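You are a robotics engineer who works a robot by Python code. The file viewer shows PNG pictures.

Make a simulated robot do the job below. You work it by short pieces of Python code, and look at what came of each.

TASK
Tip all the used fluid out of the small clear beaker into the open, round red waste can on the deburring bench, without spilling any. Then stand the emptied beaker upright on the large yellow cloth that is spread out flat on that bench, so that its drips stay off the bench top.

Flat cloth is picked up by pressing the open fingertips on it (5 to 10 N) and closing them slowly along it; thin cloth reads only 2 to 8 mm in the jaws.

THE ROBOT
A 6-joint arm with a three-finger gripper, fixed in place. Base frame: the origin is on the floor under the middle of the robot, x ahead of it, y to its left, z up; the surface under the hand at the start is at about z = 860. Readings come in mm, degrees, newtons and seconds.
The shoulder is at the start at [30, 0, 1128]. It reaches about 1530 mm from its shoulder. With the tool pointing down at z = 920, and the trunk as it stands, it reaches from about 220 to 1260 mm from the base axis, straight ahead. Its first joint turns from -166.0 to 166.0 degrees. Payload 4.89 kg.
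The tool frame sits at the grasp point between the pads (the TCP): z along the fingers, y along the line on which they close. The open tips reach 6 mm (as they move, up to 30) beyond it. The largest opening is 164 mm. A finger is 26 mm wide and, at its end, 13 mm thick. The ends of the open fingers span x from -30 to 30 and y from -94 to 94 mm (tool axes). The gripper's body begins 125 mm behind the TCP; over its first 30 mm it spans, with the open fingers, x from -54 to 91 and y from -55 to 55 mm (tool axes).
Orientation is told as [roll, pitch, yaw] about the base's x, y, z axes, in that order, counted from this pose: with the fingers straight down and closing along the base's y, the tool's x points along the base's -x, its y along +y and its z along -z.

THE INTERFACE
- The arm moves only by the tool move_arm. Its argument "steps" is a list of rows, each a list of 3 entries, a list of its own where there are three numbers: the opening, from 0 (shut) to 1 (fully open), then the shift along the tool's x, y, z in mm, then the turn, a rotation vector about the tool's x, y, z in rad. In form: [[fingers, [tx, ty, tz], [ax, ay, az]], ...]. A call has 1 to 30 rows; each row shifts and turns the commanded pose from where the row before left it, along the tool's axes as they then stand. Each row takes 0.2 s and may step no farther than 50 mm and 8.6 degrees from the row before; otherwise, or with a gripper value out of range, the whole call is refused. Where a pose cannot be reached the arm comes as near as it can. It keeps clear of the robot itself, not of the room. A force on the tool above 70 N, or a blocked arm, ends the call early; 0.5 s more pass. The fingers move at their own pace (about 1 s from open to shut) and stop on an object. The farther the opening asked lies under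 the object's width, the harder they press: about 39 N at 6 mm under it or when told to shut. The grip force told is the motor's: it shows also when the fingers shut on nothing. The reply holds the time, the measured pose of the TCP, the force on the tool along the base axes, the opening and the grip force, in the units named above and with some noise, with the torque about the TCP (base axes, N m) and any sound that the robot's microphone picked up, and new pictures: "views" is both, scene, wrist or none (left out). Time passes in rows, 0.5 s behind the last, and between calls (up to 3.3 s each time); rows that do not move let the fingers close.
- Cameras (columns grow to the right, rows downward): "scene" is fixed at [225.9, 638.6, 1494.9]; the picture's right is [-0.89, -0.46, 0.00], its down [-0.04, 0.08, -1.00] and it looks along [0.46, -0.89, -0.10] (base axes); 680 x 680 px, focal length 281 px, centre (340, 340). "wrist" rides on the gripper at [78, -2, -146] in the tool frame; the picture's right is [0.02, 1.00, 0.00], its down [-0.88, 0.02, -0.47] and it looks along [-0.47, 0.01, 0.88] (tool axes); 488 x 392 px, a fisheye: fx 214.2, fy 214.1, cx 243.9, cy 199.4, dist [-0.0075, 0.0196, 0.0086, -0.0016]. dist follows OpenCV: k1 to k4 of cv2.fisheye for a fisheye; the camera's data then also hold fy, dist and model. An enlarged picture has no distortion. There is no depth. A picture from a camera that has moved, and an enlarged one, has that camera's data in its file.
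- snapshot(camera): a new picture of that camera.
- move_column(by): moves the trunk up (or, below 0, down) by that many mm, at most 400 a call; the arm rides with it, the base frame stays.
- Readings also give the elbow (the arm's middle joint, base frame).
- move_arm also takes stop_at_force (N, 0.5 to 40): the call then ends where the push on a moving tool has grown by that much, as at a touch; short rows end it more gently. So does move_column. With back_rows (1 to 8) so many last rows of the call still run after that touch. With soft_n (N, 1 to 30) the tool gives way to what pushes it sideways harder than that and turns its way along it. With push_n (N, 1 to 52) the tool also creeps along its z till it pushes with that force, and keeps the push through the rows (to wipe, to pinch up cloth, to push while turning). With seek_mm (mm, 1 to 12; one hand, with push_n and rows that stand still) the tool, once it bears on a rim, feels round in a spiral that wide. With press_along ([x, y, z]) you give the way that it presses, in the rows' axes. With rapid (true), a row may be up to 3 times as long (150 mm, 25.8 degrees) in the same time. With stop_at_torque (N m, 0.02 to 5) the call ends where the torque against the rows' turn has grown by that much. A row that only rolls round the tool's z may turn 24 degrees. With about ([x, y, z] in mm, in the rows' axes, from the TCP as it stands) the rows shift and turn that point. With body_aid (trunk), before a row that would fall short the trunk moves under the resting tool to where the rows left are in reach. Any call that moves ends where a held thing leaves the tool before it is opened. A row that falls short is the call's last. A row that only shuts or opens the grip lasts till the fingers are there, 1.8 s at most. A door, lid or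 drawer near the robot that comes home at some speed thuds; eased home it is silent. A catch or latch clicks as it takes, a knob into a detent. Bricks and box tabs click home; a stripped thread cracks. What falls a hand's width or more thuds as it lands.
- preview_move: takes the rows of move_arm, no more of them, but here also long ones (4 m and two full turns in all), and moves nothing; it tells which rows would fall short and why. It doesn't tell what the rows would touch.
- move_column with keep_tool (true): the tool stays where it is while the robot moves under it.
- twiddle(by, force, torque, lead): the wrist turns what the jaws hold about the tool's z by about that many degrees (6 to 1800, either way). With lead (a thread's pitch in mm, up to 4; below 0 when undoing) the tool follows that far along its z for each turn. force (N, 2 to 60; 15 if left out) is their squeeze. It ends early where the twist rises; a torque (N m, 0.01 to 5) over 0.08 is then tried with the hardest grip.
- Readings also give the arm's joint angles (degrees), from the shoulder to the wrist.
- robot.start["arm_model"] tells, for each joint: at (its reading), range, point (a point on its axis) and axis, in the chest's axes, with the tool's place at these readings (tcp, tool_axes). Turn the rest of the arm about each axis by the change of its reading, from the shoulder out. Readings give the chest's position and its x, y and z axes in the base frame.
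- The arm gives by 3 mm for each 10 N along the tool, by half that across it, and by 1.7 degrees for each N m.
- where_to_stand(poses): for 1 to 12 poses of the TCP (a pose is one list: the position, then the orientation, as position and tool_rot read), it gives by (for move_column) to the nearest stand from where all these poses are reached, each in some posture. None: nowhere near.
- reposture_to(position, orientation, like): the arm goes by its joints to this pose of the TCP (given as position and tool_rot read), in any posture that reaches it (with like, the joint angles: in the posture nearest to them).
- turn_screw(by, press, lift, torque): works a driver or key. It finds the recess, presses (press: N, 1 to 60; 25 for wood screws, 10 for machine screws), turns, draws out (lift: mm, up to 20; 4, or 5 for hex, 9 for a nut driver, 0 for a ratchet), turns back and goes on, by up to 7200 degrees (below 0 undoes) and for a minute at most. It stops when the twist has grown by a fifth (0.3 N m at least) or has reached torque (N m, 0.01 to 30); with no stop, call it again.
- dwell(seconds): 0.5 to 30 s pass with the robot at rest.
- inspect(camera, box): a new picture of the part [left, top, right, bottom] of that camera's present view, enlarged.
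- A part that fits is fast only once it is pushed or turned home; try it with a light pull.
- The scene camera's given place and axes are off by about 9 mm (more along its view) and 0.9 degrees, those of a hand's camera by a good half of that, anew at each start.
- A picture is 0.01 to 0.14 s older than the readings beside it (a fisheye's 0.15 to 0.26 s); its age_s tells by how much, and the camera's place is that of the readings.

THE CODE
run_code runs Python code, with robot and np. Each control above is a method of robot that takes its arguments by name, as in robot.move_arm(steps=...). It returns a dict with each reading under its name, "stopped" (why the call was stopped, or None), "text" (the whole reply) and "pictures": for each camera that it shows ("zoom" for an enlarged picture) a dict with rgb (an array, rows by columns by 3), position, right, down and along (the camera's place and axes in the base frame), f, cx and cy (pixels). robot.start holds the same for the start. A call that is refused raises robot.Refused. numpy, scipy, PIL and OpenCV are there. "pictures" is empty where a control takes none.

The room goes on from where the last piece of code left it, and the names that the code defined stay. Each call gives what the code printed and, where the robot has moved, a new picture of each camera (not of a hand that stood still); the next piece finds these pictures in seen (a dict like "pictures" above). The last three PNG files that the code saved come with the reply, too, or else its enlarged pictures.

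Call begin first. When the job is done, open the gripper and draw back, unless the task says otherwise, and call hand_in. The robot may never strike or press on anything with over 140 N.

Request:
begin()

```text
The code runs in /workdir/runs/start0.
t: 0.0
position: [225.7, -583.9, 1398.0]
tool_rot: [0.1, 0.0, 0.0]
contact_force: [0.1, 0.0, -0.3]
moment: [0.0, 0.02, 0.0]
gripper_width: 163.5
finger_force: 0.0
joint angles: [71.4, -2.9, 0.0, 92.6, 0.0, 90.0, -71.4]
elbow: [19.7, 28.9, 1717.9]
trunk travel left (down, up): [-175.0, 215.0]
chest position: [-0.1, 0.3, 1127.9]
chest axes: [[1.0, 0.0, 0.0], [0.0, 1.0, 0.0], [0.0, 0.0, 1.0]]
at 0 s; pictures: scene, wrist
```

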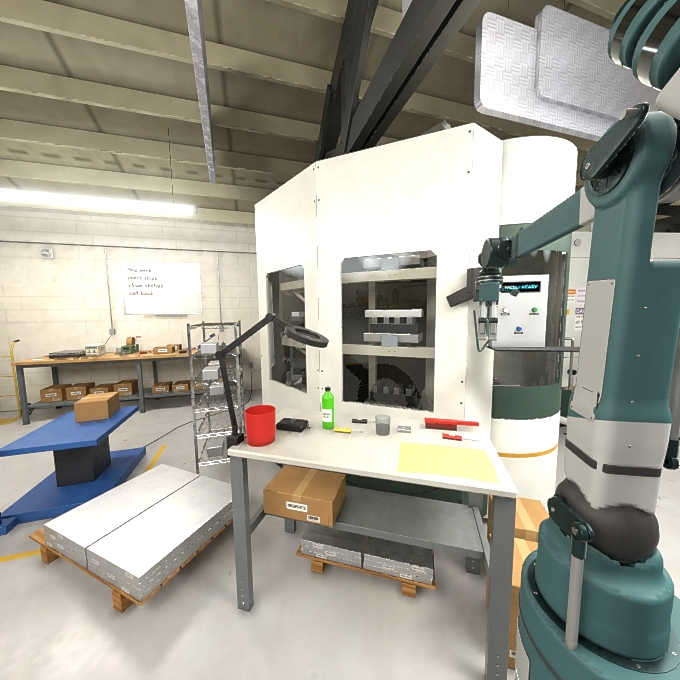

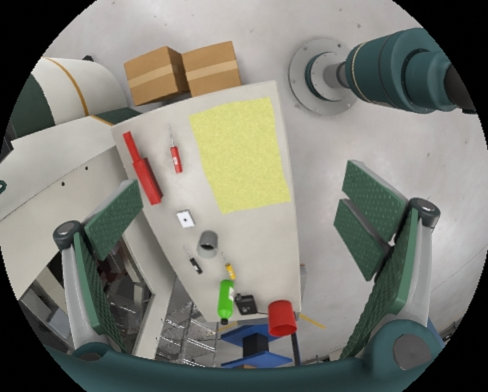

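```python
import json
for k,v in robot.start.items():
    if k!='pictures': print(k, v)
for c,p in robot.start['pictures'].items():
    print(c,{k:v for k,v in p.items() if k!='rgb'})
r=robot.inspect(camera='scene',box=[220,300,520,520])
print(r['text'])
r2=robot.inspect(camera='scene',box=[330,380,440,460])
r3=robot.inspect(camera='wrist',box=[160,190,310,350])
print({k:v for k,v in r3['pictures']['zoom'].items() if k!='rgb'})
```

```text
stopped None
text t: 0.0
position: [225.7, -583.9, 1398.0]
tool_rot: [0.1, 0.0, 0.0]
contact_force: [0.1, 0.0, -0.3]
moment: [0.0, 0.02, 0.0]
gripper_width: 163.5
finger_force: 0.0
joint angles: [71.4, -2.9, 0.0, 92.6, 0.0, 90.0, -71.4]
elbow: [19.7, 28.9, 1717.9]
trunk travel left (down, up): [-175.0, 215.0]
chest position: [-0.1, 0.3, 1127.9]
chest axes: [[1.0, 0.0, 0.0], [0.0, 1.0, 0.0], [0.0, 0.0, 1.0]]
t 0.0
position [225.7, -583.9, 1398.0]
tool_rot [0.1, 0.0, 0.0]
contact_force [0.1, 0.0, -0.3]
moment [0.0, 0.02, 0.0]
gripper_width 163.5
finger_force 0.0
joint angles [71.4, -2.9, 0.0, 92.6, 0.0, 90.0, -71.4]
elbow [19.7, 28.9, 1717.9]
trunk travel left (down, up) [-175.0, 215.0]
chest position [-0.1, 0.3, 1127.9]
chest axes [[1.0, 0.0, 0.0], [0.0, 1.0, 0.0], [0.0, 0.0, 1.0]]
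arm_model {'at': [71.4, -2.94, 0.0, 92.57, 0.0, 90.0, -71.4], 'range': [[-164.0, 164.0], [-52.0, 84.0], [0.0, 0.0], [28.0, 167.0], [-164.0, 164.0], [-115.0, 115.0], [-172.0, 172.0]], 'point': [[30.0, 0.0, -178.0], [30.0, 0.0, 0.0], [27.1, 8.6, 177.6], [20.3, 28.8, 592.0], [194.6, -489.3, 567.5], [226.5, -584.1, 567.5], [226.5, -584.1, 502.5]], 'axis': [[0.0, 0.0, -1.0], [0.0, 0.0, 0.0], [0.0, 0.0, 0.0], [0.0, 0.0, 0.0], [0.3189, -0.9478, 0.0], [0.9478, 0.3189, -0.0001], [-0.0001, 0.0, -1.0]], 'slides': [False, False, False, False, False, False, False], 'tcp': [226.5, -584.1, 270.5], 'tool_axes': [[-1.0, 0.0, 0.0001], [0.0, 1.0, 0.0], [-0.0001, 0.0, -1.0]]}
scene {'position': array([ 225.9,  638.6, 1494.9]), 'right': array([-0.8891, -0.4578,  0.    ]), 'down': array([-0.0436,  0.0846, -0.9955]), 'along': array([ 0.4557, -0.885 , -0.0952]), 'f': 280.6, 'cx': 340.0, 'cy': 340.0, 'age_s': 0.098}
wrist {'position': array([ 148.4, -586.5, 1544.7]), 'right': array([-2.070e-02,  9.998e-01, -7.000e-04]), 'down': array([0.8809, 0.0186, 0.473 ]), 'along': array([ 0.4728,  0.0092, -0.8811]), 'f': 214.2, 'cx': 243.9, 'cy': 199.4, 'fy': 214.1, 'dist': array([-0.0075,  0.0196,  0.0086, -0.0016]), 'model': 'fisheye', 'age_s': 0.185}
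2.27 times; it has an f, cx and cy of its own
{'position': array([ 148.4, -586.5, 1544.7]), 'right': array([-2.070e-02,  9.998e-01, -7.000e-04]), 'down': array([0.8809, 0.0186, 0.473 ]), 'along': array([ 0.4728,  0.0092, -0.8811]), 'f': 515.1, 'cx': 273.7, 'cy': 23.8, 'age_s': 0.185}
at 0 s; pictures: 002_zoom.png, 003_zoom.png, 004_zoom.png
```

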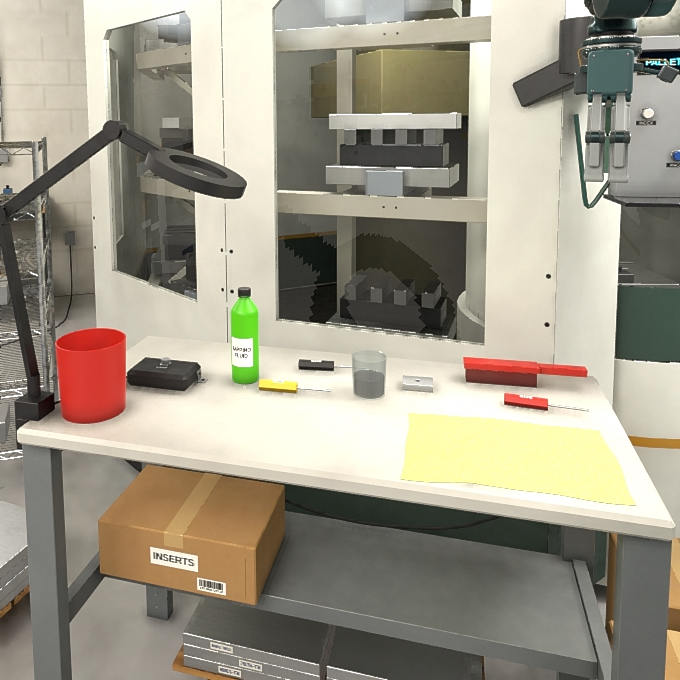

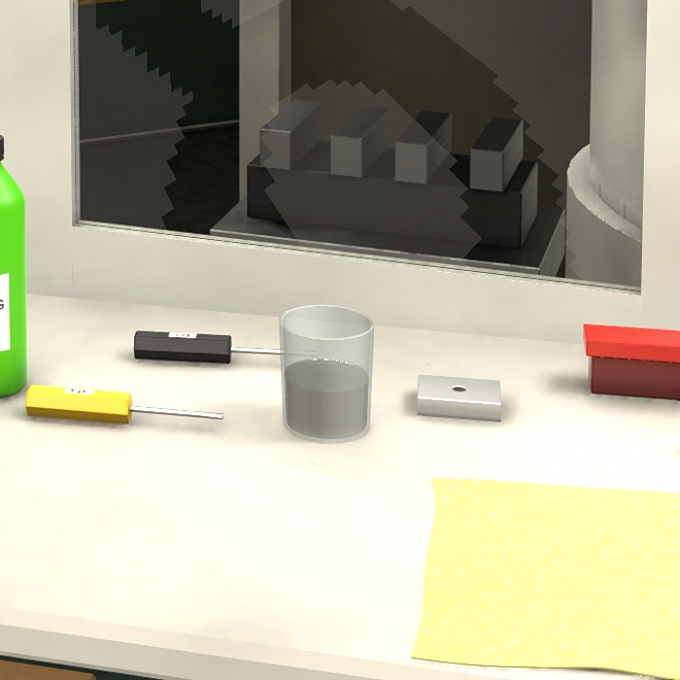

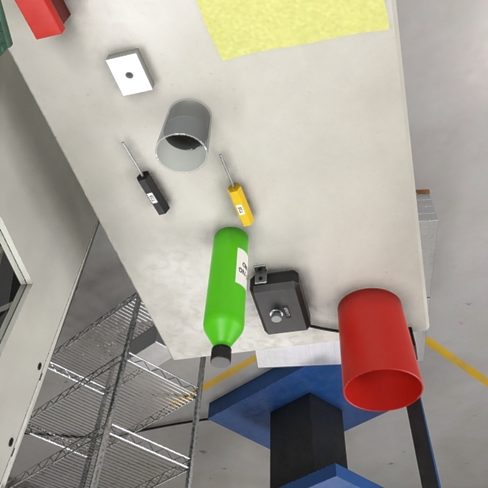

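```python
import cv2
from scipy.spatial.transform import Rotation as Rot
from PIL import Image, ImageDraw
np.set_printoptions(precision=1,suppress=True)
def ray(p,u,v):
    if p.get('model')=='fisheye':
        K=np.array([[p['f'],0,p['cx']],[0,p['fy'],p['cy']],[0,0,1]])
        xy=cv2.fisheye.undistortPoints(np.array([[[u,v]]],float),K,np.array(p['dist']))[0,0]
    else:
        xy=np.array([(u-p['cx'])/p['f'],(v-p['cy'])/p['f']])
    d=xy[0]*np.array(p['right'])+xy[1]*np.array(p['down'])+np.array(p['along'])
    return np.array(p['position'],float),d/np.linalg.norm(d)
def onz(p,u,v,z):
    o,d=ray(p,u,v); return o+d*(z-o[2])/d[2]
def tri(rays):
    A=np.zeros((3,3));b=np.zeros(3)
    for o,d in rays:
        M=np.eye(3)-np.outer(d,d);A+=M;b+=M@o
    x=np.linalg.solve(A,b)
    return x,[float(np.linalg.norm(np.cross(x-o,d))) for o,d in rays]
def proj(p,X):
    X=np.atleast_2d(X)-p['position']
    c=np.stack([X@p['right'],X@p['down'],X@p['along']],1)
    if p.get('model')=='fisheye':
        r=np.hypot(c[:,0],c[:,1]);th=np.arctan2(r,c[:,2]);k=p['dist']
        td=th*(1+k[0]*th**2+k[1]*th**4+k[2]*th**6+k[3]*th**8)
        return np.stack([p['f']*td*c[:,0]/r+p['cx'],p['fy']*td*c[:,1]/r+p['cy']],1)
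    return np.stack([p['f']*c[:,0]/c[:,2]+p['cx'],p['f']*c[:,1]/c[:,2]+p['cy']],1)
S1=r['pictures']['zoom'];S2=r2['pictures']['zoom'];W1=r3['pictures']['zoom']
S0=robot.start['pictures']['scene'];W0=robot.start['pictures']['wrist']
print({k:v for k,v in S2.items() if k!='rgb'},S2['rgb'].shape)
print('beaker rim',tri([ray(S2,327,323),ray(W1,182,152)]))
print('hole',tri([ray(S2,459,389),ray(W1,129,75)]))
print('cloth corner',tri([ray(S2,434,479),ray(W1,224,59)]))
print('cloth corner',tri([ray(S2,413,657),ray(W1,388,29)]))
print('can rim',tri([ray(S1,91,338),ray(W1,383,390)]))
print('bottle top',tri([ray(S1,244,289),ray(W1,220,360)]))
for uv in [(434,479),(413,657)]: print(onz(S2,*uv,860))
for uv in [(409,414),(402,479),(635,504),(598,431),(17,432),(675,527),(597,378),(140,337)]: print(uv,onz(S1,*uv,860))
for uv in [(190,115),(272,97),(290,203),(223,213),(275,81),(111,127)]: print(uv,onz(W0,*uv,860))
```

```text
{'position': array([ 225.9,  638.6, 1494.9]), 'right': array([-0.9, -0.5,  0. ]), 'down': array([-0. ,  0.1, -1. ]), 'along': array([ 0.5, -0.9, -0.1]), 'f': 1734.5, 'cx': 61.8, 'cy': -154.5, 'age_s': 0.098} (680, 680, 3)
beaker rim (array([ 674.3, -711.1,  962.4]), [3.57008122522821, 3.570081225228204])
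hole (array([ 585.5, -796.7,  891.4]), [5.345598455277571, 5.345598455277376])
cloth corner (array([ 566.9, -654.1,  874.1]), [3.5888212038087977, 3.5888212038086236])
cloth corner (array([ 513. , -408.7,  869.9]), [2.416370742235701, 2.4163707422357845])
can rim (array([1180.9, -365.2, 1029.8]), [0.7241096667215657, 0.7241096667211113])
bottle top (array([ 966.1, -651.1, 1096.7]), [2.027925683804975, 2.027925683805323])
[ 570.5 -679.3  860. ]
[ 514.8 -423.2  860. ]
(409, 414) [ 568.9 -677.9  860. ]
(402, 479) [ 512.8 -423.7  860. ]
(635, 504) [ 147.8 -528.3  860. ]
(598, 431) [ 203.5 -780.6  860. ]
(17, 432) [1261.  -231.3  860. ]
(675, 527) [  94.8 -488.   860. ]
(597, 378) [  206.8 -1082.6   860. ]
(140, 337) [1405.3 -802.5  860. ]
(190, 115) [ 213.7 -757.7  860. ]
(272, 97) [ 154.4 -499.9  860. ]
(290, 203) [ 527.4 -407.6  860. ]
(223, 213) [ 575.7 -657.   860. ]
(275, 81) [ 102.5 -492.7  860. ]
(111, 127) [  231.  -1062.2   860. ]
at 0 s; pictures: none, as the robot has not moved
```

```python
R0=np.diag([-1.,1,-1])
def Rof(rpy): return Rot.from_euler('xyz',rpy,degrees=True).as_matrix()@R0
def rpyof(R): return Rot.from_matrix(R@R0.T).as_euler('xyz',degrees=True)
class St: pass
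st=St(); st.p=np.array(robot.start['position'],float); st.R=Rof([0,0,0]); st.g=1.0; st.last=robot.start
def rows_to(poses,g=None,p0=None,R0_=None):
    p=st.p.copy() if p0 is None else p0; R=st.R.copy() if R0_ is None else R0_; rows=[]
    for (q,Q) in poses:
        rows.append([float(st.g if g is None else g),[float(x) for x in R.T@(q-p)],[float(x) for x in Rot.from_matrix(R.T@Q).as_rotvec()]])
        p=q;R=Q
    return rows
def interp(p0,Ra,p1,Rb,mm=30,deg=5,ease=True):
    p1=np.array(p1,float)
    rv=Rot.from_matrix(Ra.T@Rb).as_rotvec()
    n=max(np.linalg.norm(p1-p0)/mm,np.degrees(np.linalg.norm(rv))/deg)
    if ease:
        n=max(2,int(np.ceil(n*1.571))); s=(1-np.cos(np.pi*np.arange(1,n+1)/n))/2
    else:
        n=max(1,int(np.ceil(n))); s=np.arange(1,n+1)/n
    return [(p0+(p1-p0)*t,Ra@Rot.from_rotvec(rv*t).as_matrix()) for t in s]
def brief(r):
    print('t',r['t'],'p',r['position'],'rot',r['tool_rot'],'F',r['contact_force'],'M',r['moment'],'w',r['gripper_width'],'ff',r['finger_force'],'J',r['joint angles'],'stopped',r['stopped'])
    ex=[l for l in r['text'].split('\n') if not l.split(':')[0] in ('t','position','tool_rot','contact_force','moment','gripper_width','finger_force','joint angles','elbow','trunk travel left (down, up)','chest position','chest axes')]
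    if ex: print('  ',ex)
def run(poses,g=None,**kw):
    if g is not None: st.g=g
    for i in range(0,len(poses),30):
        ch=poses[i:i+30]
        r=robot.move_arm(steps=rows_to(ch),**kw); st.last=r
        st.p,st.R=ch[-1][0].copy(),ch[-1][1].copy()
        err=np.linalg.norm(np.array(r['position'])-st.p)
        if r['stopped'] or err>8:
            print('!!! stopped/short',r['stopped'],err)
            st.p=np.array(r['position'],float);st.R=Rof(r['tool_rot']);brief(r);return r
    brief(r);return r
def go(p,R=None,mm=45,deg=8,g=None,ease=True,**kw):
    R=st.R if R is None else R
    return run(interp(st.p,st.R,p,R,mm,deg,ease),g,**kw)
def prev(poses):
    r=robot.preview_move(steps=rows_to(poses)); print(r['text']); return r
prev([(np.array([400,-520,1400.]),Rof([0,-35,0]))])
go([400,-520,1400],Rof([0,-35,0]))
```

```text
would fall short: row 1 (row 1: the arm would meet the robot's body; short by 121.0 mm and 23.0 degrees; the last pose is in reach with the trunk moved by 150.0 mm; with body_aid the robot looks for a place from which the rows are in reach)
!!! stopped/short None 110.59136494319984
t 1.2 p [297.4, -561.2, 1397.5] rot [0.0, -13.5, -0.1] F [0.1, 0.3, -0.5] M [-0.04, 0.0, 0.0] w 163.5 ff 0.1 J [70.5, -5.1, 0.0, 93.3, 12.7, 85.5, -71.0] stopped None
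   ["out of reach, approached as far as the arm can: row 4 (row 4: the arm would meet the robot's body; short by 39.0 mm and 8.0 degrees)", "joints allow a turn about the tool's z of: [240.0, -100.0]"]
at 1 s; pictures: scene, wrist
```

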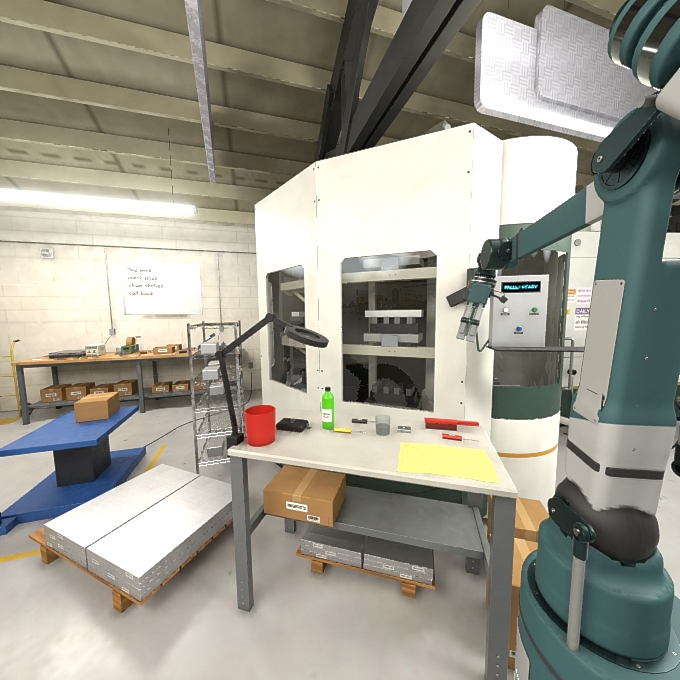

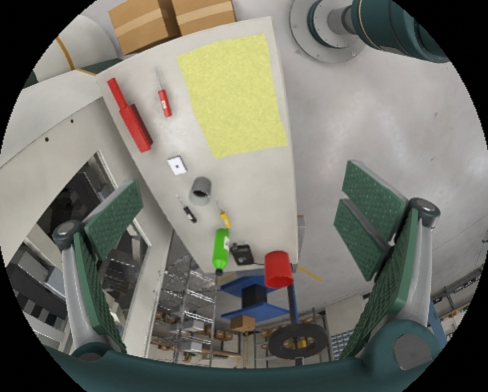

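```python
Wa=seen['wrist']
a=robot.inspect(camera='wrist',box=[230,230,370,370])['pictures']['zoom']
b=robot.inspect(camera='scene',box=[205,305,345,455])['pictures']['zoom']
print(robot.start['arm_model'])
```

```text
{'at': [71.4, -2.94, 0.0, 92.57, 0.0, 90.0, -71.4], 'range': [[-164.0, 164.0], [-52.0, 84.0], [0.0, 0.0], [28.0, 167.0], [-164.0, 164.0], [-115.0, 115.0], [-172.0, 172.0]], 'point': [[30.0, 0.0, -178.0], [30.0, 0.0, 0.0], [27.1, 8.6, 177.6], [20.3, 28.8, 592.0], [194.6, -489.3, 567.5], [226.5, -584.1, 567.5], [226.5, -584.1, 502.5]], 'axis': [[0.0, 0.0, -1.0], [0.0, 0.0, 0.0], [0.0, 0.0, 0.0], [0.0, 0.0, 0.0], [0.3189, -0.9478, 0.0], [0.9478, 0.3189, -0.0001], [-0.0001, 0.0, -1.0]], 'slides': [False, False, False, False, False, False, False], 'tcp': [226.5, -584.1, 270.5], 'tool_axes': [[-1.0, 0.0, 0.0001], [0.0, 1.0, 0.0], [-0.0001, 0.0, -1.0]]}
at 1 s; pictures: 008_zoom.png, 009_zoom.png
```

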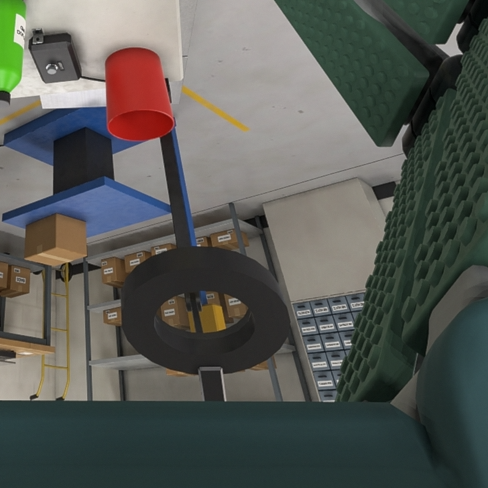

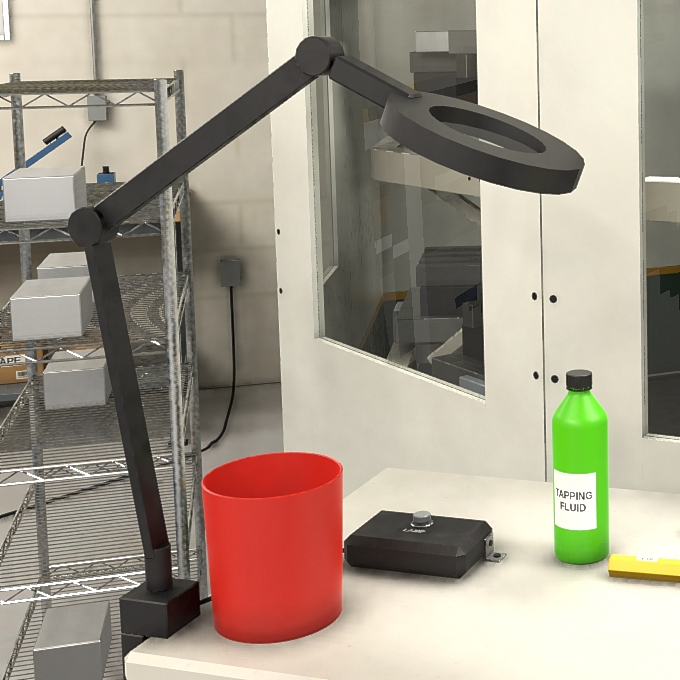

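```python
print('ring',tri([ray(a,204,312),ray(b,484,140)]))
print('ring attach',tri([ray(a,211,368),ray(b,412,95)]))
print('can rim',tri([ray(a,140,125),ray(b,273,475)]))
print('bottle',tri([ray(S1,244,289),ray(W1,220,360)]))
print('lamp base',onz(b,160,625,865))
print('can bottom near',onz(b,270,641,865),onz(b,214,622,865),onz(b,342,612,865))
# lamp plane
P1=onz(b,160,625,865);P2=tri([ray(a,204,312),ray(b,484,140)])[0]
n=np.cross(P2-P1,[0,0,1]);n/=np.linalg.norm(n)
for uv in [(87,226),(320,55),(585,175),(560,194),(382,120)]:
    o,d=ray(b,*uv);print(uv,o+d*((P1-o)@n)/(d@n))
```

```text
ring (array([ 907.9, -371.1, 1399.6]), [2.488019551564173, 2.4880195515640113])
ring attach (array([ 980.2, -355.7, 1442.2]), [3.065151770300395, 3.0651517702999396])
can rim (array([1183. , -366. , 1029.7]), [4.461269859688324, 4.461269859688682])
bottle (array([ 966.1, -651.1, 1096.7]), [2.027925683804975, 2.027925683805323])
lamp base [1282.  -296.5  865. ]
can bottom near [1150.9 -323.1  865. ] [1235.7 -328.3  865. ] [1128.4 -410.5  865. ]
(87, 226) [1352.9 -282.4 1295.6]
(320, 55) [1077.3 -337.3 1477.3]
(585, 175) [ 808.3 -390.9 1366.6]
(560, 194) [ 832.6 -386.1 1347.8]
(382, 120) [1012.5 -350.2 1414.3]
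at 1 s; pictures: none, as the robot has not moved
```

```python
Rg=Rof([0,-60,-48])
H=np.array([np.cos(np.radians(-48)),np.sin(np.radians(-48)),0]);L=np.array([-H[1],H[0],0]);Z=np.array([0,0,1.])
def Rp(a): return Rot.from_rotvec(-H*np.radians(a)).as_matrix()
print(Rp(90)@Z,L,Rg)
prev([(np.array([420,-560,1250.]),Rof([0,-15,-25])),(np.array([540,-560,1100.]),Rg),(np.array([674,-711,912.]),Rg),(np.array([674,-711,1000.]),Rg),(np.array([750,-450,1100.]),Rg),(np.array([1140,-400,1100.]),Rg),(np.array([1140,-400,1100.]),Rp(60)@Rg),(np.array([1140,-400,1100.]),Rp(130)@Rg),(np.array([1140,-400,1100.]),Rg),(np.array([750,-450,1100.]),Rg),(np.array([363,-585,1000.]),Rg),(np.array([363,-585,912.]),Rg),(np.array([363,-585,912.])-100*Rg[:,2],Rg)])
```

```text
[0.7 0.7 0. ] [0.7 0.7 0. ] [[-0.3  0.7  0.6]
 [ 0.4  0.7 -0.6]
 [-0.9  0.  -0.5]]
would fall short: row 11, 12, 13 (row 11: joint 3 at its end (1 is at the shoulder); short by 13.0 mm and 0.0 degrees; the last pose is in reach with the trunk moved by -100.0 mm; with body_aid the robot looks for a place from which the rows are in reach)
at 1 s; pictures: scene, wrist
```

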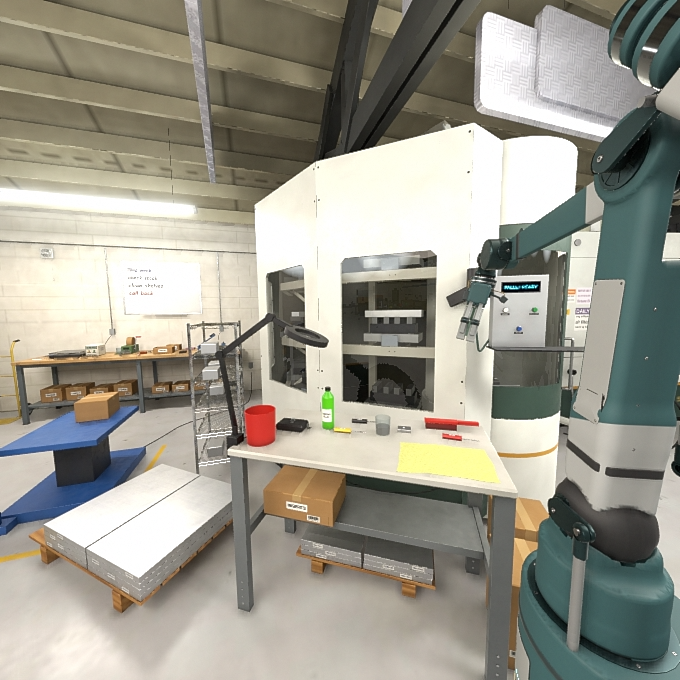

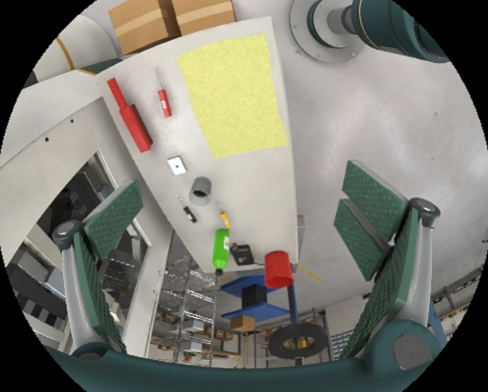

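```python
go([560,-620,1180],Rof([0,-10,-35]))
Wb=robot.snapshot(camera='wrist')['pictures']['wrist']
c=proj(Wb,[674,-711,915])[0];print(c)
zb=robot.inspect(camera='wrist',box=[int(c[0]-50),int(c[1]-50),int(c[0]+50),int(c[1]+50)])['pictures']['zoom']
zs=robot.inspect(camera='scene',box=[340,300,490,450])['pictures']['zoom']
```

```text
t 4.2 p [561.0, -616.1, 1182.4] rot [0.2, -10.0, -34.7] F [1.2, -1.3, -0.3] M [-0.03, 0.04, -0.02] w 163.5 ff 0.0 J [50.3, 15.9, 0.0, 114.1, 2.9, 80.3, -15.8] stopped None
   ["joints allow a turn about the tool's z of: [180.0, -150.0]"]
[236.9 176.2]
at 4 s; pictures: scene, wrist, 014_zoom.png, 015_zoom.png
```

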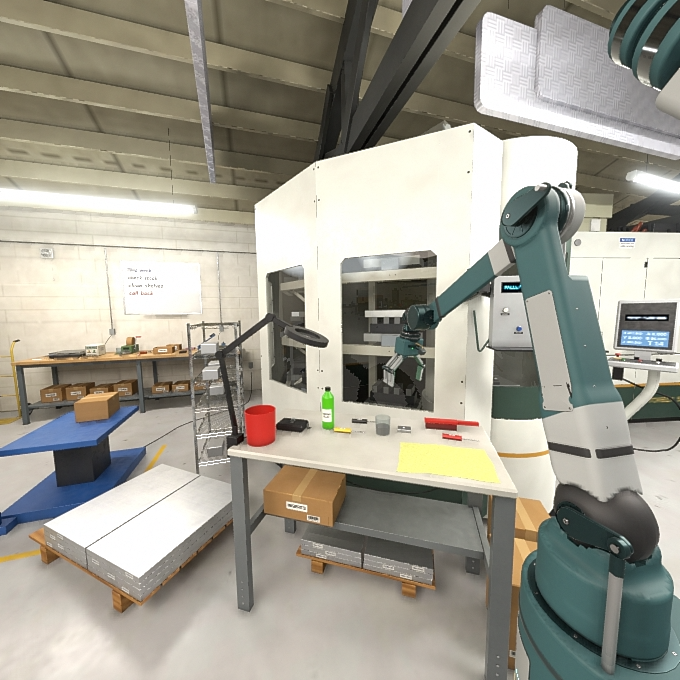

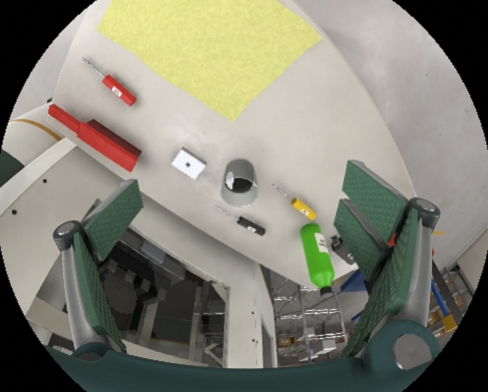

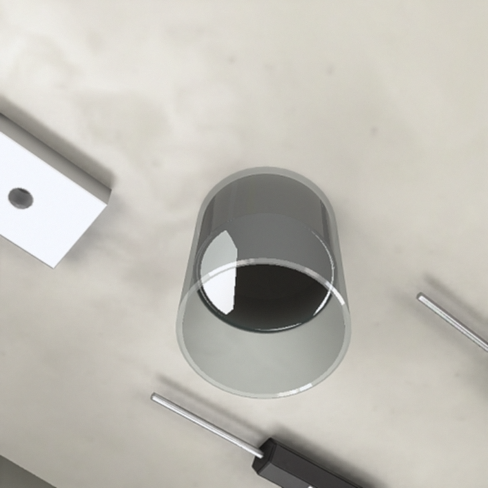

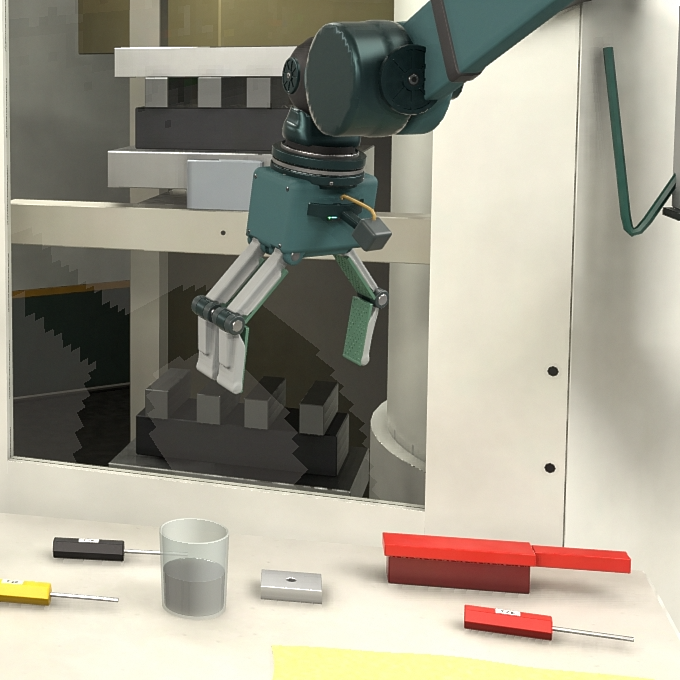

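```python
def sync(n=1.0):
    r=robot.dwell(seconds=n); st.p=np.array(r['position'],float); st.R=Rof(r['tool_rot']); brief(r); return r
def zoomat(X,half=50,cam='wrist'):
    P=robot.snapshot(camera=cam)['pictures'][cam]
    c=proj(P,X)[0]; h,w=P['rgb'].shape[:2]
    l=int(np.clip(c[0]-half,0,w-2*half));t=int(np.clip(c[1]-half,0,h-2*half))
    return robot.inspect(camera=cam,box=[l,t,l+2*half,t+2*half])['pictures']['zoom']
sync()
go([570,-595,1040],Rg)
sync()
zc=zoomat([674,-711,915],60)
zs2=robot.inspect(camera='scene',box=[360,330,490,460])['pictures']['zoom']
```

```text
t 5.2 p [560.6, -616.2, 1182.6] rot [0.2, -10.1, -34.6] F [-1.0, 0.9, 0.1] M [0.05, -0.01, 0.04] w 163.5 ff 0.1 J [50.4, 15.9, 0.0, 114.1, 3.0, 80.2, -15.9] stopped None
   ['mean force: [-0.07, -0.15, 0.04]']
t 7.9 p [570.5, -595.3, 1040.5] rot [0.0, -60.4, -48.2] F [0.6, 0.2, 0.1] M [0.03, -0.01, 0.02] w 163.5 ff 0.0 J [47.6, 20.9, 0.0, 154.6, -1.2, 29.6, 1.4] stopped None
   ["joints allow a turn about the tool's z of: [170.0, -170.0]"]
t 8.9 p [570.3, -595.1, 1040.7] rot [-0.1, -60.4, -48.2] F [-0.1, 1.0, -0.4] M [0.02, -0.02, 0.0] w 163.5 ff 0.1 J [47.6, 20.8, 0.0, 154.5, -1.2, 29.7, 1.4] stopped None
   ['mean force: [-0.03, 0.16, -0.09]']
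at 9 s; pictures: scene, wrist, 021_zoom.png, 022_zoom.png
```

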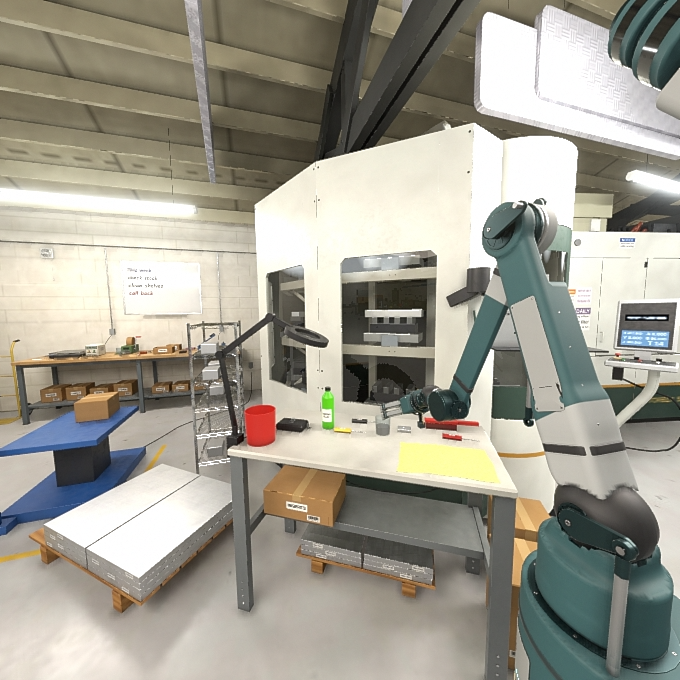

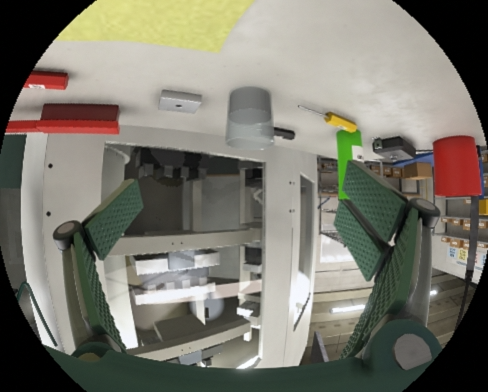

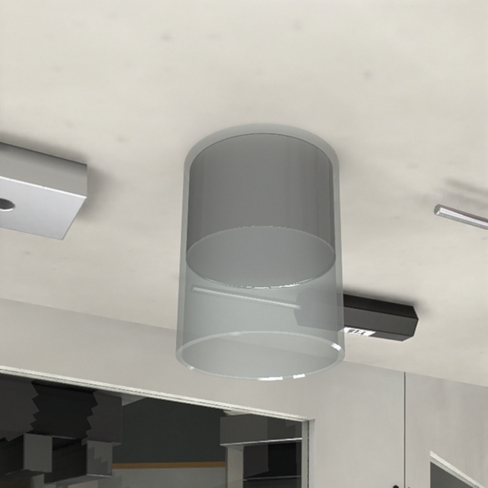

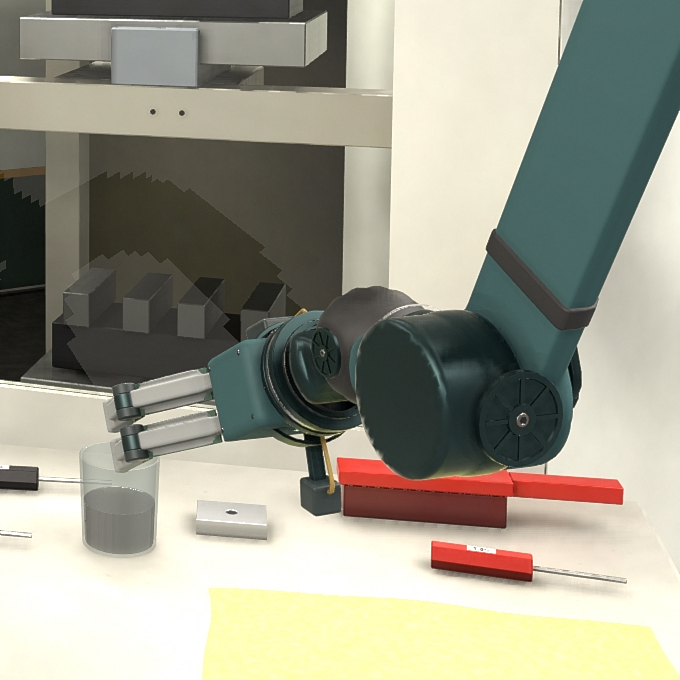

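```python
from scipy.optimize import least_squares
def circ(cx,cy,z,r,n=720):
    t=np.linspace(0,2*np.pi,n);return np.stack([cx+r*np.cos(t),cy+r*np.sin(t),np.full(n,z)],1)
def cres(obs,cx,cy,z,r):
    out=[]
    for P,pts in obs:
        for uv in pts:
            X=onz(P,*uv,z); out.append(np.hypot(X[0]-cx,X[1]-cy)-r)
    return np.array(out)
def pres(obs,cx,cy,z,r):
    out=[]
    for P,pts in obs:
        c=proj(P,circ(cx,cy,z,r,3000)).astype(np.float32).reshape(-1,1,2)
        for uv in pts: out.append(cv2.pointPolygonTest(c,(float(uv[0]),float(uv[1])),True))
    return np.array(out)
def fitc(obs,x0):
    s=least_squares(lambda x:pres(obs,*x),x0,diff_step=1e-3,x_scale=1);return s.x,s.fun
rim=[(zb,[(176,327),(352,331),(264,258),(264,399),(200,374),(326,378)]),(zc,[(176,353),(345,356),(260,331),(266,380)])]
print('rim',fitc(rim,[674,-711,960,37]))
base=[(zb,[(267,166),(215,186),(319,187)]),(zc,[(262,123),(200,140),(324,141),(184,163),(340,166)])]
print('base',fitc(base,[674,-711,865,37]))
liq=[(zb,[(197,274),(335,274),(265,333)]),(zc,[(186,256),(335,257),(260,225),(262,289)])]
print('liq',fitc(liq,[674,-711,910,34]))
print('hole',tri([ray(zb,21,198),ray(W1,129,75),ray(zc,4,205)]))
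print('tip',tri([ray(zb,418,296),ray(zc,436,210)]))
zd=zoomat([1183,-366,950],45)
def overlay(P,curves,name):
    im=Image.fromarray(P['rgb'].copy());d=ImageDraw.Draw(im)
    for X in curves:
        for u,v in proj(P,X): d.ellipse([u-.7,v-.7,u+.7,v+.7],fill=(0,0,255))
    im.save(name)
```

```text
rim (array([ 695.9, -719.4,  945.4,   40.8]), array([ 2. , -2.4,  1.4, -1.1,  2. , -1.4, -3.9,  3.3, -0.6,  1. ]))
base (array([ 695.2, -721.4,  852. ,   37.9]), array([ 0.6,  4.9, -3.3, -0.3, -1.6,  1.3, -2.5,  1.1]))
liq (array([ 694.7, -719.4,  897.4,   35.8]), array([ 5.6, -1.5, -3.2, -4.3,  2.9, -0.8,  0.5]))
hole (array([ 602.2, -804.1,  873.7]), [1.0538740664854456, 1.6122144497119415, 2.432234470112187])
tip (array([ 772.2, -670.8,  862.5]), [1.9175967922415136, 1.917596792241671])
at 9 s; pictures: 025_zoom.png
```

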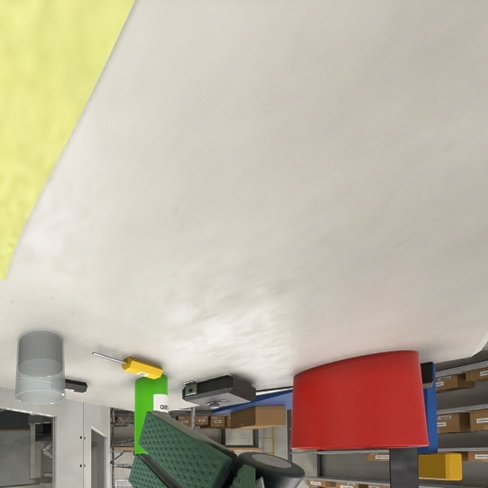

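```python
poses={}
poses['W1']=(np.array(robot.start['position']),Rof(robot.start['tool_rot']))
Rv=Rof([0,-40,5])
r=prev([(np.array([700,-500,1150.]),Rof([0,-45,-25])),(np.array([900,-400,1100.]),Rv)])
go([700,-500,1150],Rof([0,-45,-25]))
sync(.6)
ze=zoomat([695,-720,900],70)
zf=zoomat([1183,-366,950],50)
```

```text
every row is in reach
t 10.7 p [698.8, -500.4, 1149.7] rot [0.0, -44.7, -25.1] F [-0.2, 0.5, 0.3] M [-0.01, -0.02, 0.01] w 163.5 ff 0.0 J [40.7, 10.9, 0.0, 129.7, 15.0, 47.4, -21.5] stopped None
   ["joints allow a turn about the tool's z of: [190.0, -150.0]"]
t 11.3 p [698.7, -500.5, 1149.8] rot [0.2, -44.9, -25.0] F [1.0, -0.4, 0.0] M [0.03, 0.03, -0.02] w 163.5 ff 0.1 J [40.8, 10.9, 0.0, 129.8, 15.3, 47.3, -21.8] stopped None
   ['mean force: [-0.48, -0.06, 0.03]']
at 11 s; pictures: scene, wrist, 030_zoom.png, 032_zoom.png
```

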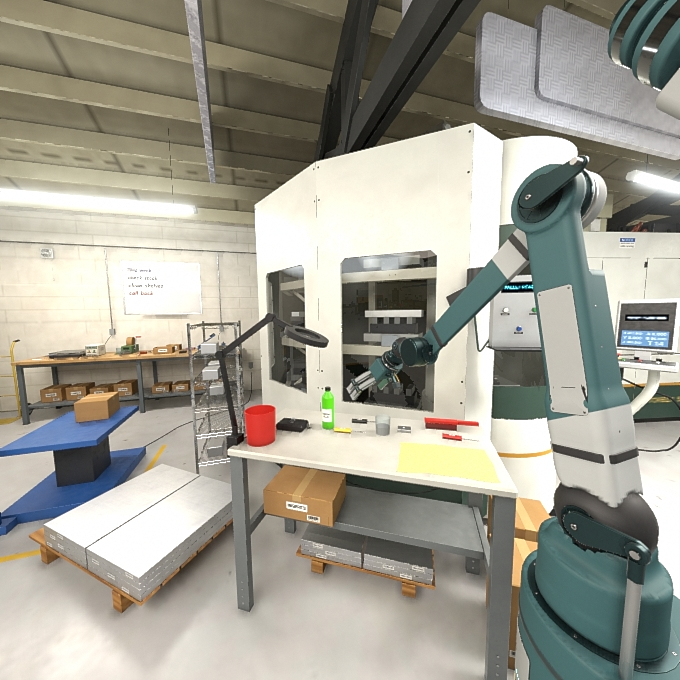

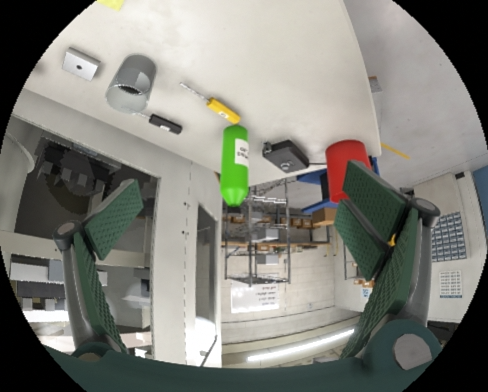

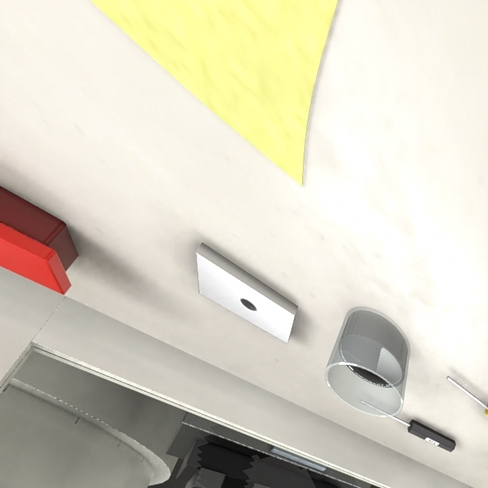

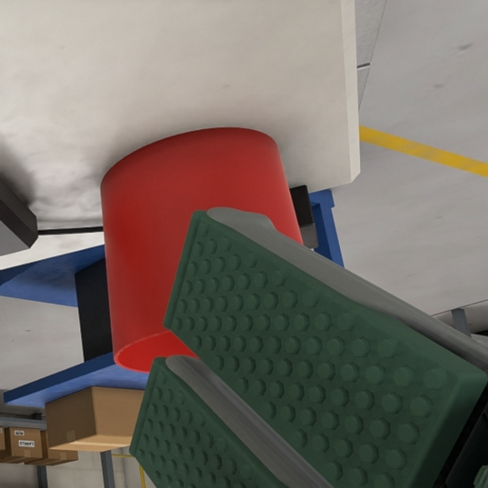

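```python
go([830,-330,1110],Rof([0,-58,-15]))
go([980,-300,1110],Rof([0,-60,-15]))
sync(.6)
zg=zoomat([1183,-366,960],70)
zs3=robot.inspect(camera='scene',box=[215,305,395,485])['pictures']['zoom']
```

```text
t 13.3 p [833.7, -331.7, 1108.1] rot [-0.1, -58.1, -15.4] F [0.0, -0.2, -0.2] M [-0.01, 0.01, 0.05] w 163.5 ff 0.0 J [25.2, 17.5, 0.0, 141.4, 15.0, 33.2, -18.0] stopped None
   ["joints allow a turn about the tool's z of: [190.0, -150.0]"]
t 14.9 p [983.1, -301.0, 1108.6] rot [-0.1, -59.5, -15.4] F [-0.2, -0.2, 1.0] M [0.02, 0.02, 0.01] w 163.5 ff 0.0 J [18.3, 26.9, 0.0, 136.6, 5.1, 30.5, -5.9] stopped None
   ["joints allow a turn about the tool's z of: [180.0, -160.0]"]
t 15.5 p [982.6, -300.9, 1108.7] rot [0.1, -59.8, -15.4] F [-0.1, -0.1, 0.5] M [-0.02, -0.01, 0.0] w 163.5 ff 0.1 J [18.4, 26.9, 0.0, 136.7, 5.4, 30.4, -6.1] stopped None
   ['mean force: [-0.1, 0.0, -0.14]']
at 15 s; pictures: scene, wrist, 038_zoom.png, 039_zoom.png
```

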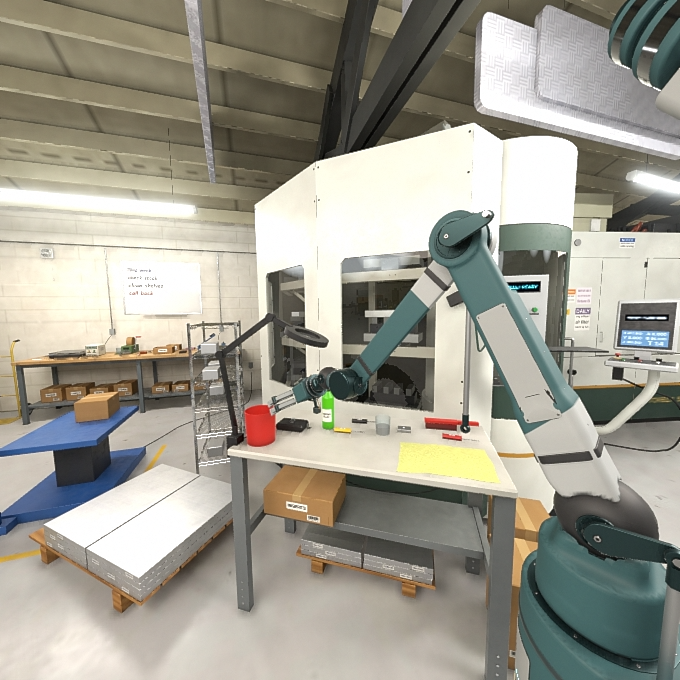

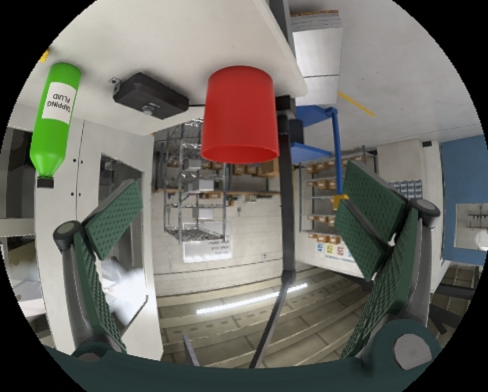

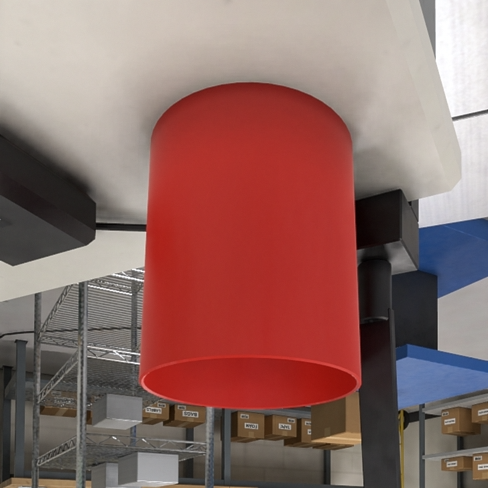

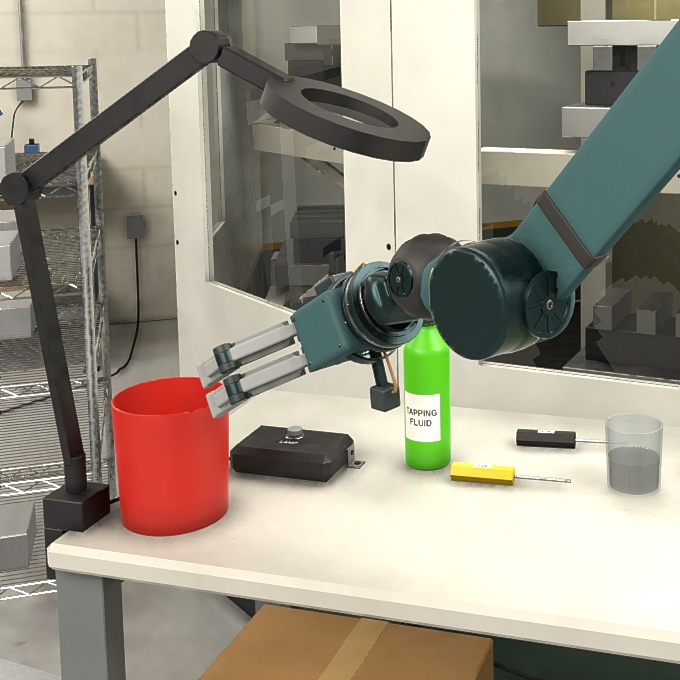

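```python
def corr(P,dw,ds):
    d=ds if np.linalg.norm(np.array(P['position'])-S0['position'])<1 else dw
    M=np.stack([P['right'],P['down'],P['along']],1)
    U,_,Vt=np.linalg.svd(M);M=U@Vt
    M2=M@Rot.from_rotvec(np.radians(d[3:6])).as_matrix()
    Q=dict(P);Q['position']=np.array(P['position'])+M@d[:3];Q['right'],Q['down'],Q['along']=M2.T
    return Q
pts={'hole':[(S2,459,389),(W1,129,75),(zb,21,198),(zc,4,205),(zs,291,579),(zs2,231,512),(ze,248,304)],
'ytip':[(S2,222,415),(W1,221,155),(zb,418,296),(zc,436,210),(ze,448,377),(zs3,570,480)],
'btip':[(W1,123,142),(zb,152,397),(zc,192,289),(S2,316,355),(ze,361,401)],
'clothA':[(S2,434,479),(W1,224,59),(zs2,210,589),(ze,303,185),(Wb,234,121)],
'clothB':[(S2,413,657),(W1,388,29),(Wb,322,40)],
'knob':[(b,421,515),(W1,276,317),(a,52,69),(zs3,294,429)],
'blk1':[(zb,53,267),(ze,288,342),(zc,62,239),(W1,122,95)],
}
circs={'brim':rim+[(S2,[(279,321),(375,325),(327,305),(327,340)]),(ze,[(326,371),(403,402),(375,416),(345,402)])],
'bbase':base+[(S2,[(326,443),(297,438),(356,438)]),(ze,[(360,306),(385,314)])],
'crim':[(zg,[(139,384),(362,381),(250,356),(250,409),(180,363),(320,362),(180,402),(320,402)]),(b,[(202,484),(343,466),(280,452),(262,498)]),(W1,[(343,392),(423,386),(383,411),(383,369)]),(a,[(108,126),(174,123),(140,140),(141,109)])],
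'cbase':[(zg,[(248,82),(200,90),(300,91),(160,117),(342,119)]),(b,[(270,642),(225,634),(325,629)]),(W1,[(368,288)]),(zf,[(225,127),(140,147),(268,134)])]}
def fres(P,uvs,cx,cy,z,r):
    c=proj(P,circ(cx,cy,z,r,361));out=[]
    A=c[:-1];B=c[1:];AB=B-A;cen=c.mean(0)
    for uv in uvs:
        t=np.clip(((uv-A)*AB).sum(1)/(AB*AB).sum(1),0,1);q=A+t[:,None]*AB;dd=np.linalg.norm(q-uv,axis=1);i=dd.argmin()
        nrm=np.array([AB[i,1],-AB[i,0]]);nrm/=np.linalg.norm(nrm)
        out.append((uv-q[i])@nrm)
    return np.array(out)
names=list(pts)
x0=np.concatenate([np.zeros(12),[695,-720,945,40,855,39],[1195,-366,1020,72,70]]+[tri([ray(*o) for o in pts[k]])[0] for k in names])
def sig(P): return np.hypot(1.0,P['f']*0.002)
def F(x,show=False):
    dw,ds=x[:6],x[6:12];bx,by,bz,br,tz,br0=x[12:18];cx,cy,cz,cr,cr0=x[18:23]
    res=[dw[:3]/3.,dw[3:]/.35,ds[:3]/6,ds[3:]/.6,[(tz-860)/10]]
    for i,k in enumerate(names):
        X=x[23+3*i:26+3*i]
        for P,u,v in pts[k]:
            e=(proj(corr(P,dw,ds),X)[0]-[u,v]);res.append(e/sig(P))
            if show: print(k,e,end='; ')
        if k.startswith('cloth'): res.append([(X[2]-tz-2)/2])
    for k,par in [('brim',(bx,by,bz,br)),('bbase',(bx,by,tz,br0)),('crim',(cx,cy,cz,cr)),('cbase',(cx,cy,tz,cr0))]:
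        for P,uvs in circs[k]:
            e=fres(corr(P,dw,ds),np.array(uvs,float),*par);res.append(e/sig(P))
            if show: print(k,e)
    return np.concatenate(res)
s=least_squares(F,x0,loss='soft_l1');F(s.x,True)
sd=np.sqrt(np.diag(np.linalg.inv(s.jac.T@s.jac)))
np.set_printoptions(precision=2,suppress=True)
print('dw',s.x[:6],sd[:6]);print('ds',s.x[6:12]);print('beaker',s.x[12:18],sd[12:18]);print('can',s.x[18:23],sd[18:23]);print(dict(zip(names,s.x[23:].reshape(-1,3))))
DW,DS=s.x[:6].copy(),s.x[6:12].copy()
C=lambda P:corr(P,DW,DS)
```

```text
hole [0.2 0.1]; hole [1.9 0.1]; hole [-1.2 -0.7]; hole [-0.9  0.4]; hole [0.4 0.9]; hole [0.6 0.2]; hole [1.  0.4]; ytip [0.8 1.1]; ytip [ 0.  -0.5]; ytip [-1.3 -0.3]; ytip [0.7 0.4]; ytip [0.1 0.4]; ytip [0.6 0.9]; btip [-0.   0.6]; btip [-1.3 -0.8]; btip [ 0.8 -0.2]; btip [ 0.7 -0.7]; btip [0.  0.2]; clothA [-0.8 -0.2]; clothA [0.4 1.2]; clothA [-0.4 -0.8]; clothA [-0.  -0.4]; clothA [-0.5  1.1]; clothB [-1.  -1.7]; clothB [0.7 0.1]; clothB [-0.6 -0.2]; knob [-0.   0.1]; knob [0.8 1.2]; knob [-0.9 -1.2]; knob [0.1 0.2]; blk1 [-1.7 -0.1]; blk1 [-0.2  0.6]; blk1 [ 0.4 -0.5]; blk1 [2.  0.3]; brim [ 1.4 -2.2 -0.  -0.7  2.3 -0.9]
brim [-1.7  0.7 -0.  -0.6]
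brim [-0.4 -0.4  0.1 -0.3]
brim [ 0.2  0.7 -0.2  0.3]
bbase [ 0.3  2.3 -1. ]
bbase [-0.4 -1.2  1.2 -0.9 -0.1]
bbase [ 0.3 -1.   2. ]
bbase [0.1 0.5]
crim [-0.5 -0.7  0.  -0.3  1.6 -0.3  0.2  1.4]
crim [ 0.6 -0.1  1.7 -1.2]
crim [-1.1  1.7  1.  -0. ]
crim [ 1.2 -0.4 -2.1  2.5]
cbase [ 0.3  0.1  0.6 -0.   0.1]
cbase [ 0.6  3.  -1.7]
cbase [0.1]
cbase [-0.4 -0.5 -2.1]
dw [ 0.52 -0.98  7.25 -0.35 -0.39  0.93] [2.14 1.55 0.88 0.1  0.14 0.12]
ds [-2.95 -2.16 -3.44 -0.19 -0.52  0.51]
beaker [ 695.65 -721.57  947.85   39.98  857.44   37.11] [1.37 1.79 1.43 0.41 1.45 0.64]
can [1217.35 -374.44 1019.44   75.45   69.45] [2.55 2.01 1.53 0.79 1.71]
{'hole': array([ 603.54, -805.24,  874.19]), 'ytip': array([ 771.06, -673.65,  868.81]), 'btip': array([ 745.35, -838.37,  868.16]), 'clothA': array([ 585.8 , -660.84,  858.7 ]), 'clothB': array([ 529.45, -410.31,  858.79]), 'knob': array([1171.4 , -575.73,  908.15]), 'blk1': array([ 643.61, -821.83,  872.24])}
at 15 s; pictures: none, as the robot has not moved
```

```python
BK=np.array([695.6,-721.6]);TZ=857.5;CAN=np.array([1217.3,-374.4]);CZ=1019.5
ring=tri([ray(C(a),204,312),ray(C(b),484,140)]);print('ring',ring)
Wg=seen['wrist']
print('lamp elbow',tri([ray(C(Wg),288,277),ray(C(b),87,226)]))
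print('lamp foot',tri([ray(C(zg),375,262),ray(C(b),159,588)]))
print('bottle',tri([ray(C(b),579,373),ray(C(Wg),45,187),ray(C(W1),220,360)]))
print('cloth',[onz(C(W0),*uv,TZ+2) for uv in [(190,115),(272,97),(290,203),(223,213)]])
def arm(p,R,zs=1128.):
    w=p-297*R[:,2];v=w-[30,0,zs];r=np.hypot(v[0],v[1]);u=np.array([v[0]/r,v[1]/r,0]);d=np.linalg.norm(v)
    al=np.arctan2(v[2],r)+np.arccos((592.8**2+d*d-647.2**2)/(2*592.8*d))
    e=np.array([30,0,zs])+592.8*(np.cos(al)*u+np.sin(al)*Z)
    return w,e,d
def mark(P,Xs,name):
    im=Image.fromarray(P['rgb'].copy());d=ImageDraw.Draw(im)
    for u,v in proj(C(P),np.array(Xs)): d.ellipse([u-3,v-3,u+3,v+3],fill=(255,0,255))
    im.save(name)
w,e,d=arm(st.p,st.R);print(w,e,st.last['elbow'])
f=(w-e)/np.linalg.norm(w-e)
mark(zs3,[st.p,w,w-100*f,w-200*f,w-300*f,st.p-125*st.R[:,2],st.p+st.R@[78,-2,-146]],'m1.png')
p_=np.array([570.3,-595.1,1040.7]);w,e,d=arm(p_,Rg);f=(w-e)/np.linalg.norm(w-e)
mark(zs2,[p_,w,w-100*f,w-200*f,w-300*f,p_-125*Rg[:,2],p_+Rg@[78,-2,-146]],'m2.png')
```

```text
ring (array([ 930.17, -378.24, 1397.31]), [1.9719832009947589, 1.9719832009944767])
lamp elbow (array([1380.72, -285.72, 1300.15]), [5.172155722953868, 5.172155722954168])
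lamp foot (array([1315.2 , -297.21,  898.26]), [0.033165313691013026, 0.03316531369072958])
bottle (array([ 994.35, -665.97, 1085.51]), [1.3074178252806425, 0.875564361931485, 1.429975920471947])
cloth [array([ 216.82, -755.46,  859.5 ]), array([ 162.58, -499.05,  859.5 ]), array([ 535.13, -413.41,  859.5 ]), array([ 578.77, -662.27,  859.5 ])]
[ 734.99 -233.23 1258.1 ] [ 260.22  -76.16 1668.94] [285.0, -85.3, 1656.2]
at 15 s; pictures: m1.png, m2.png
```

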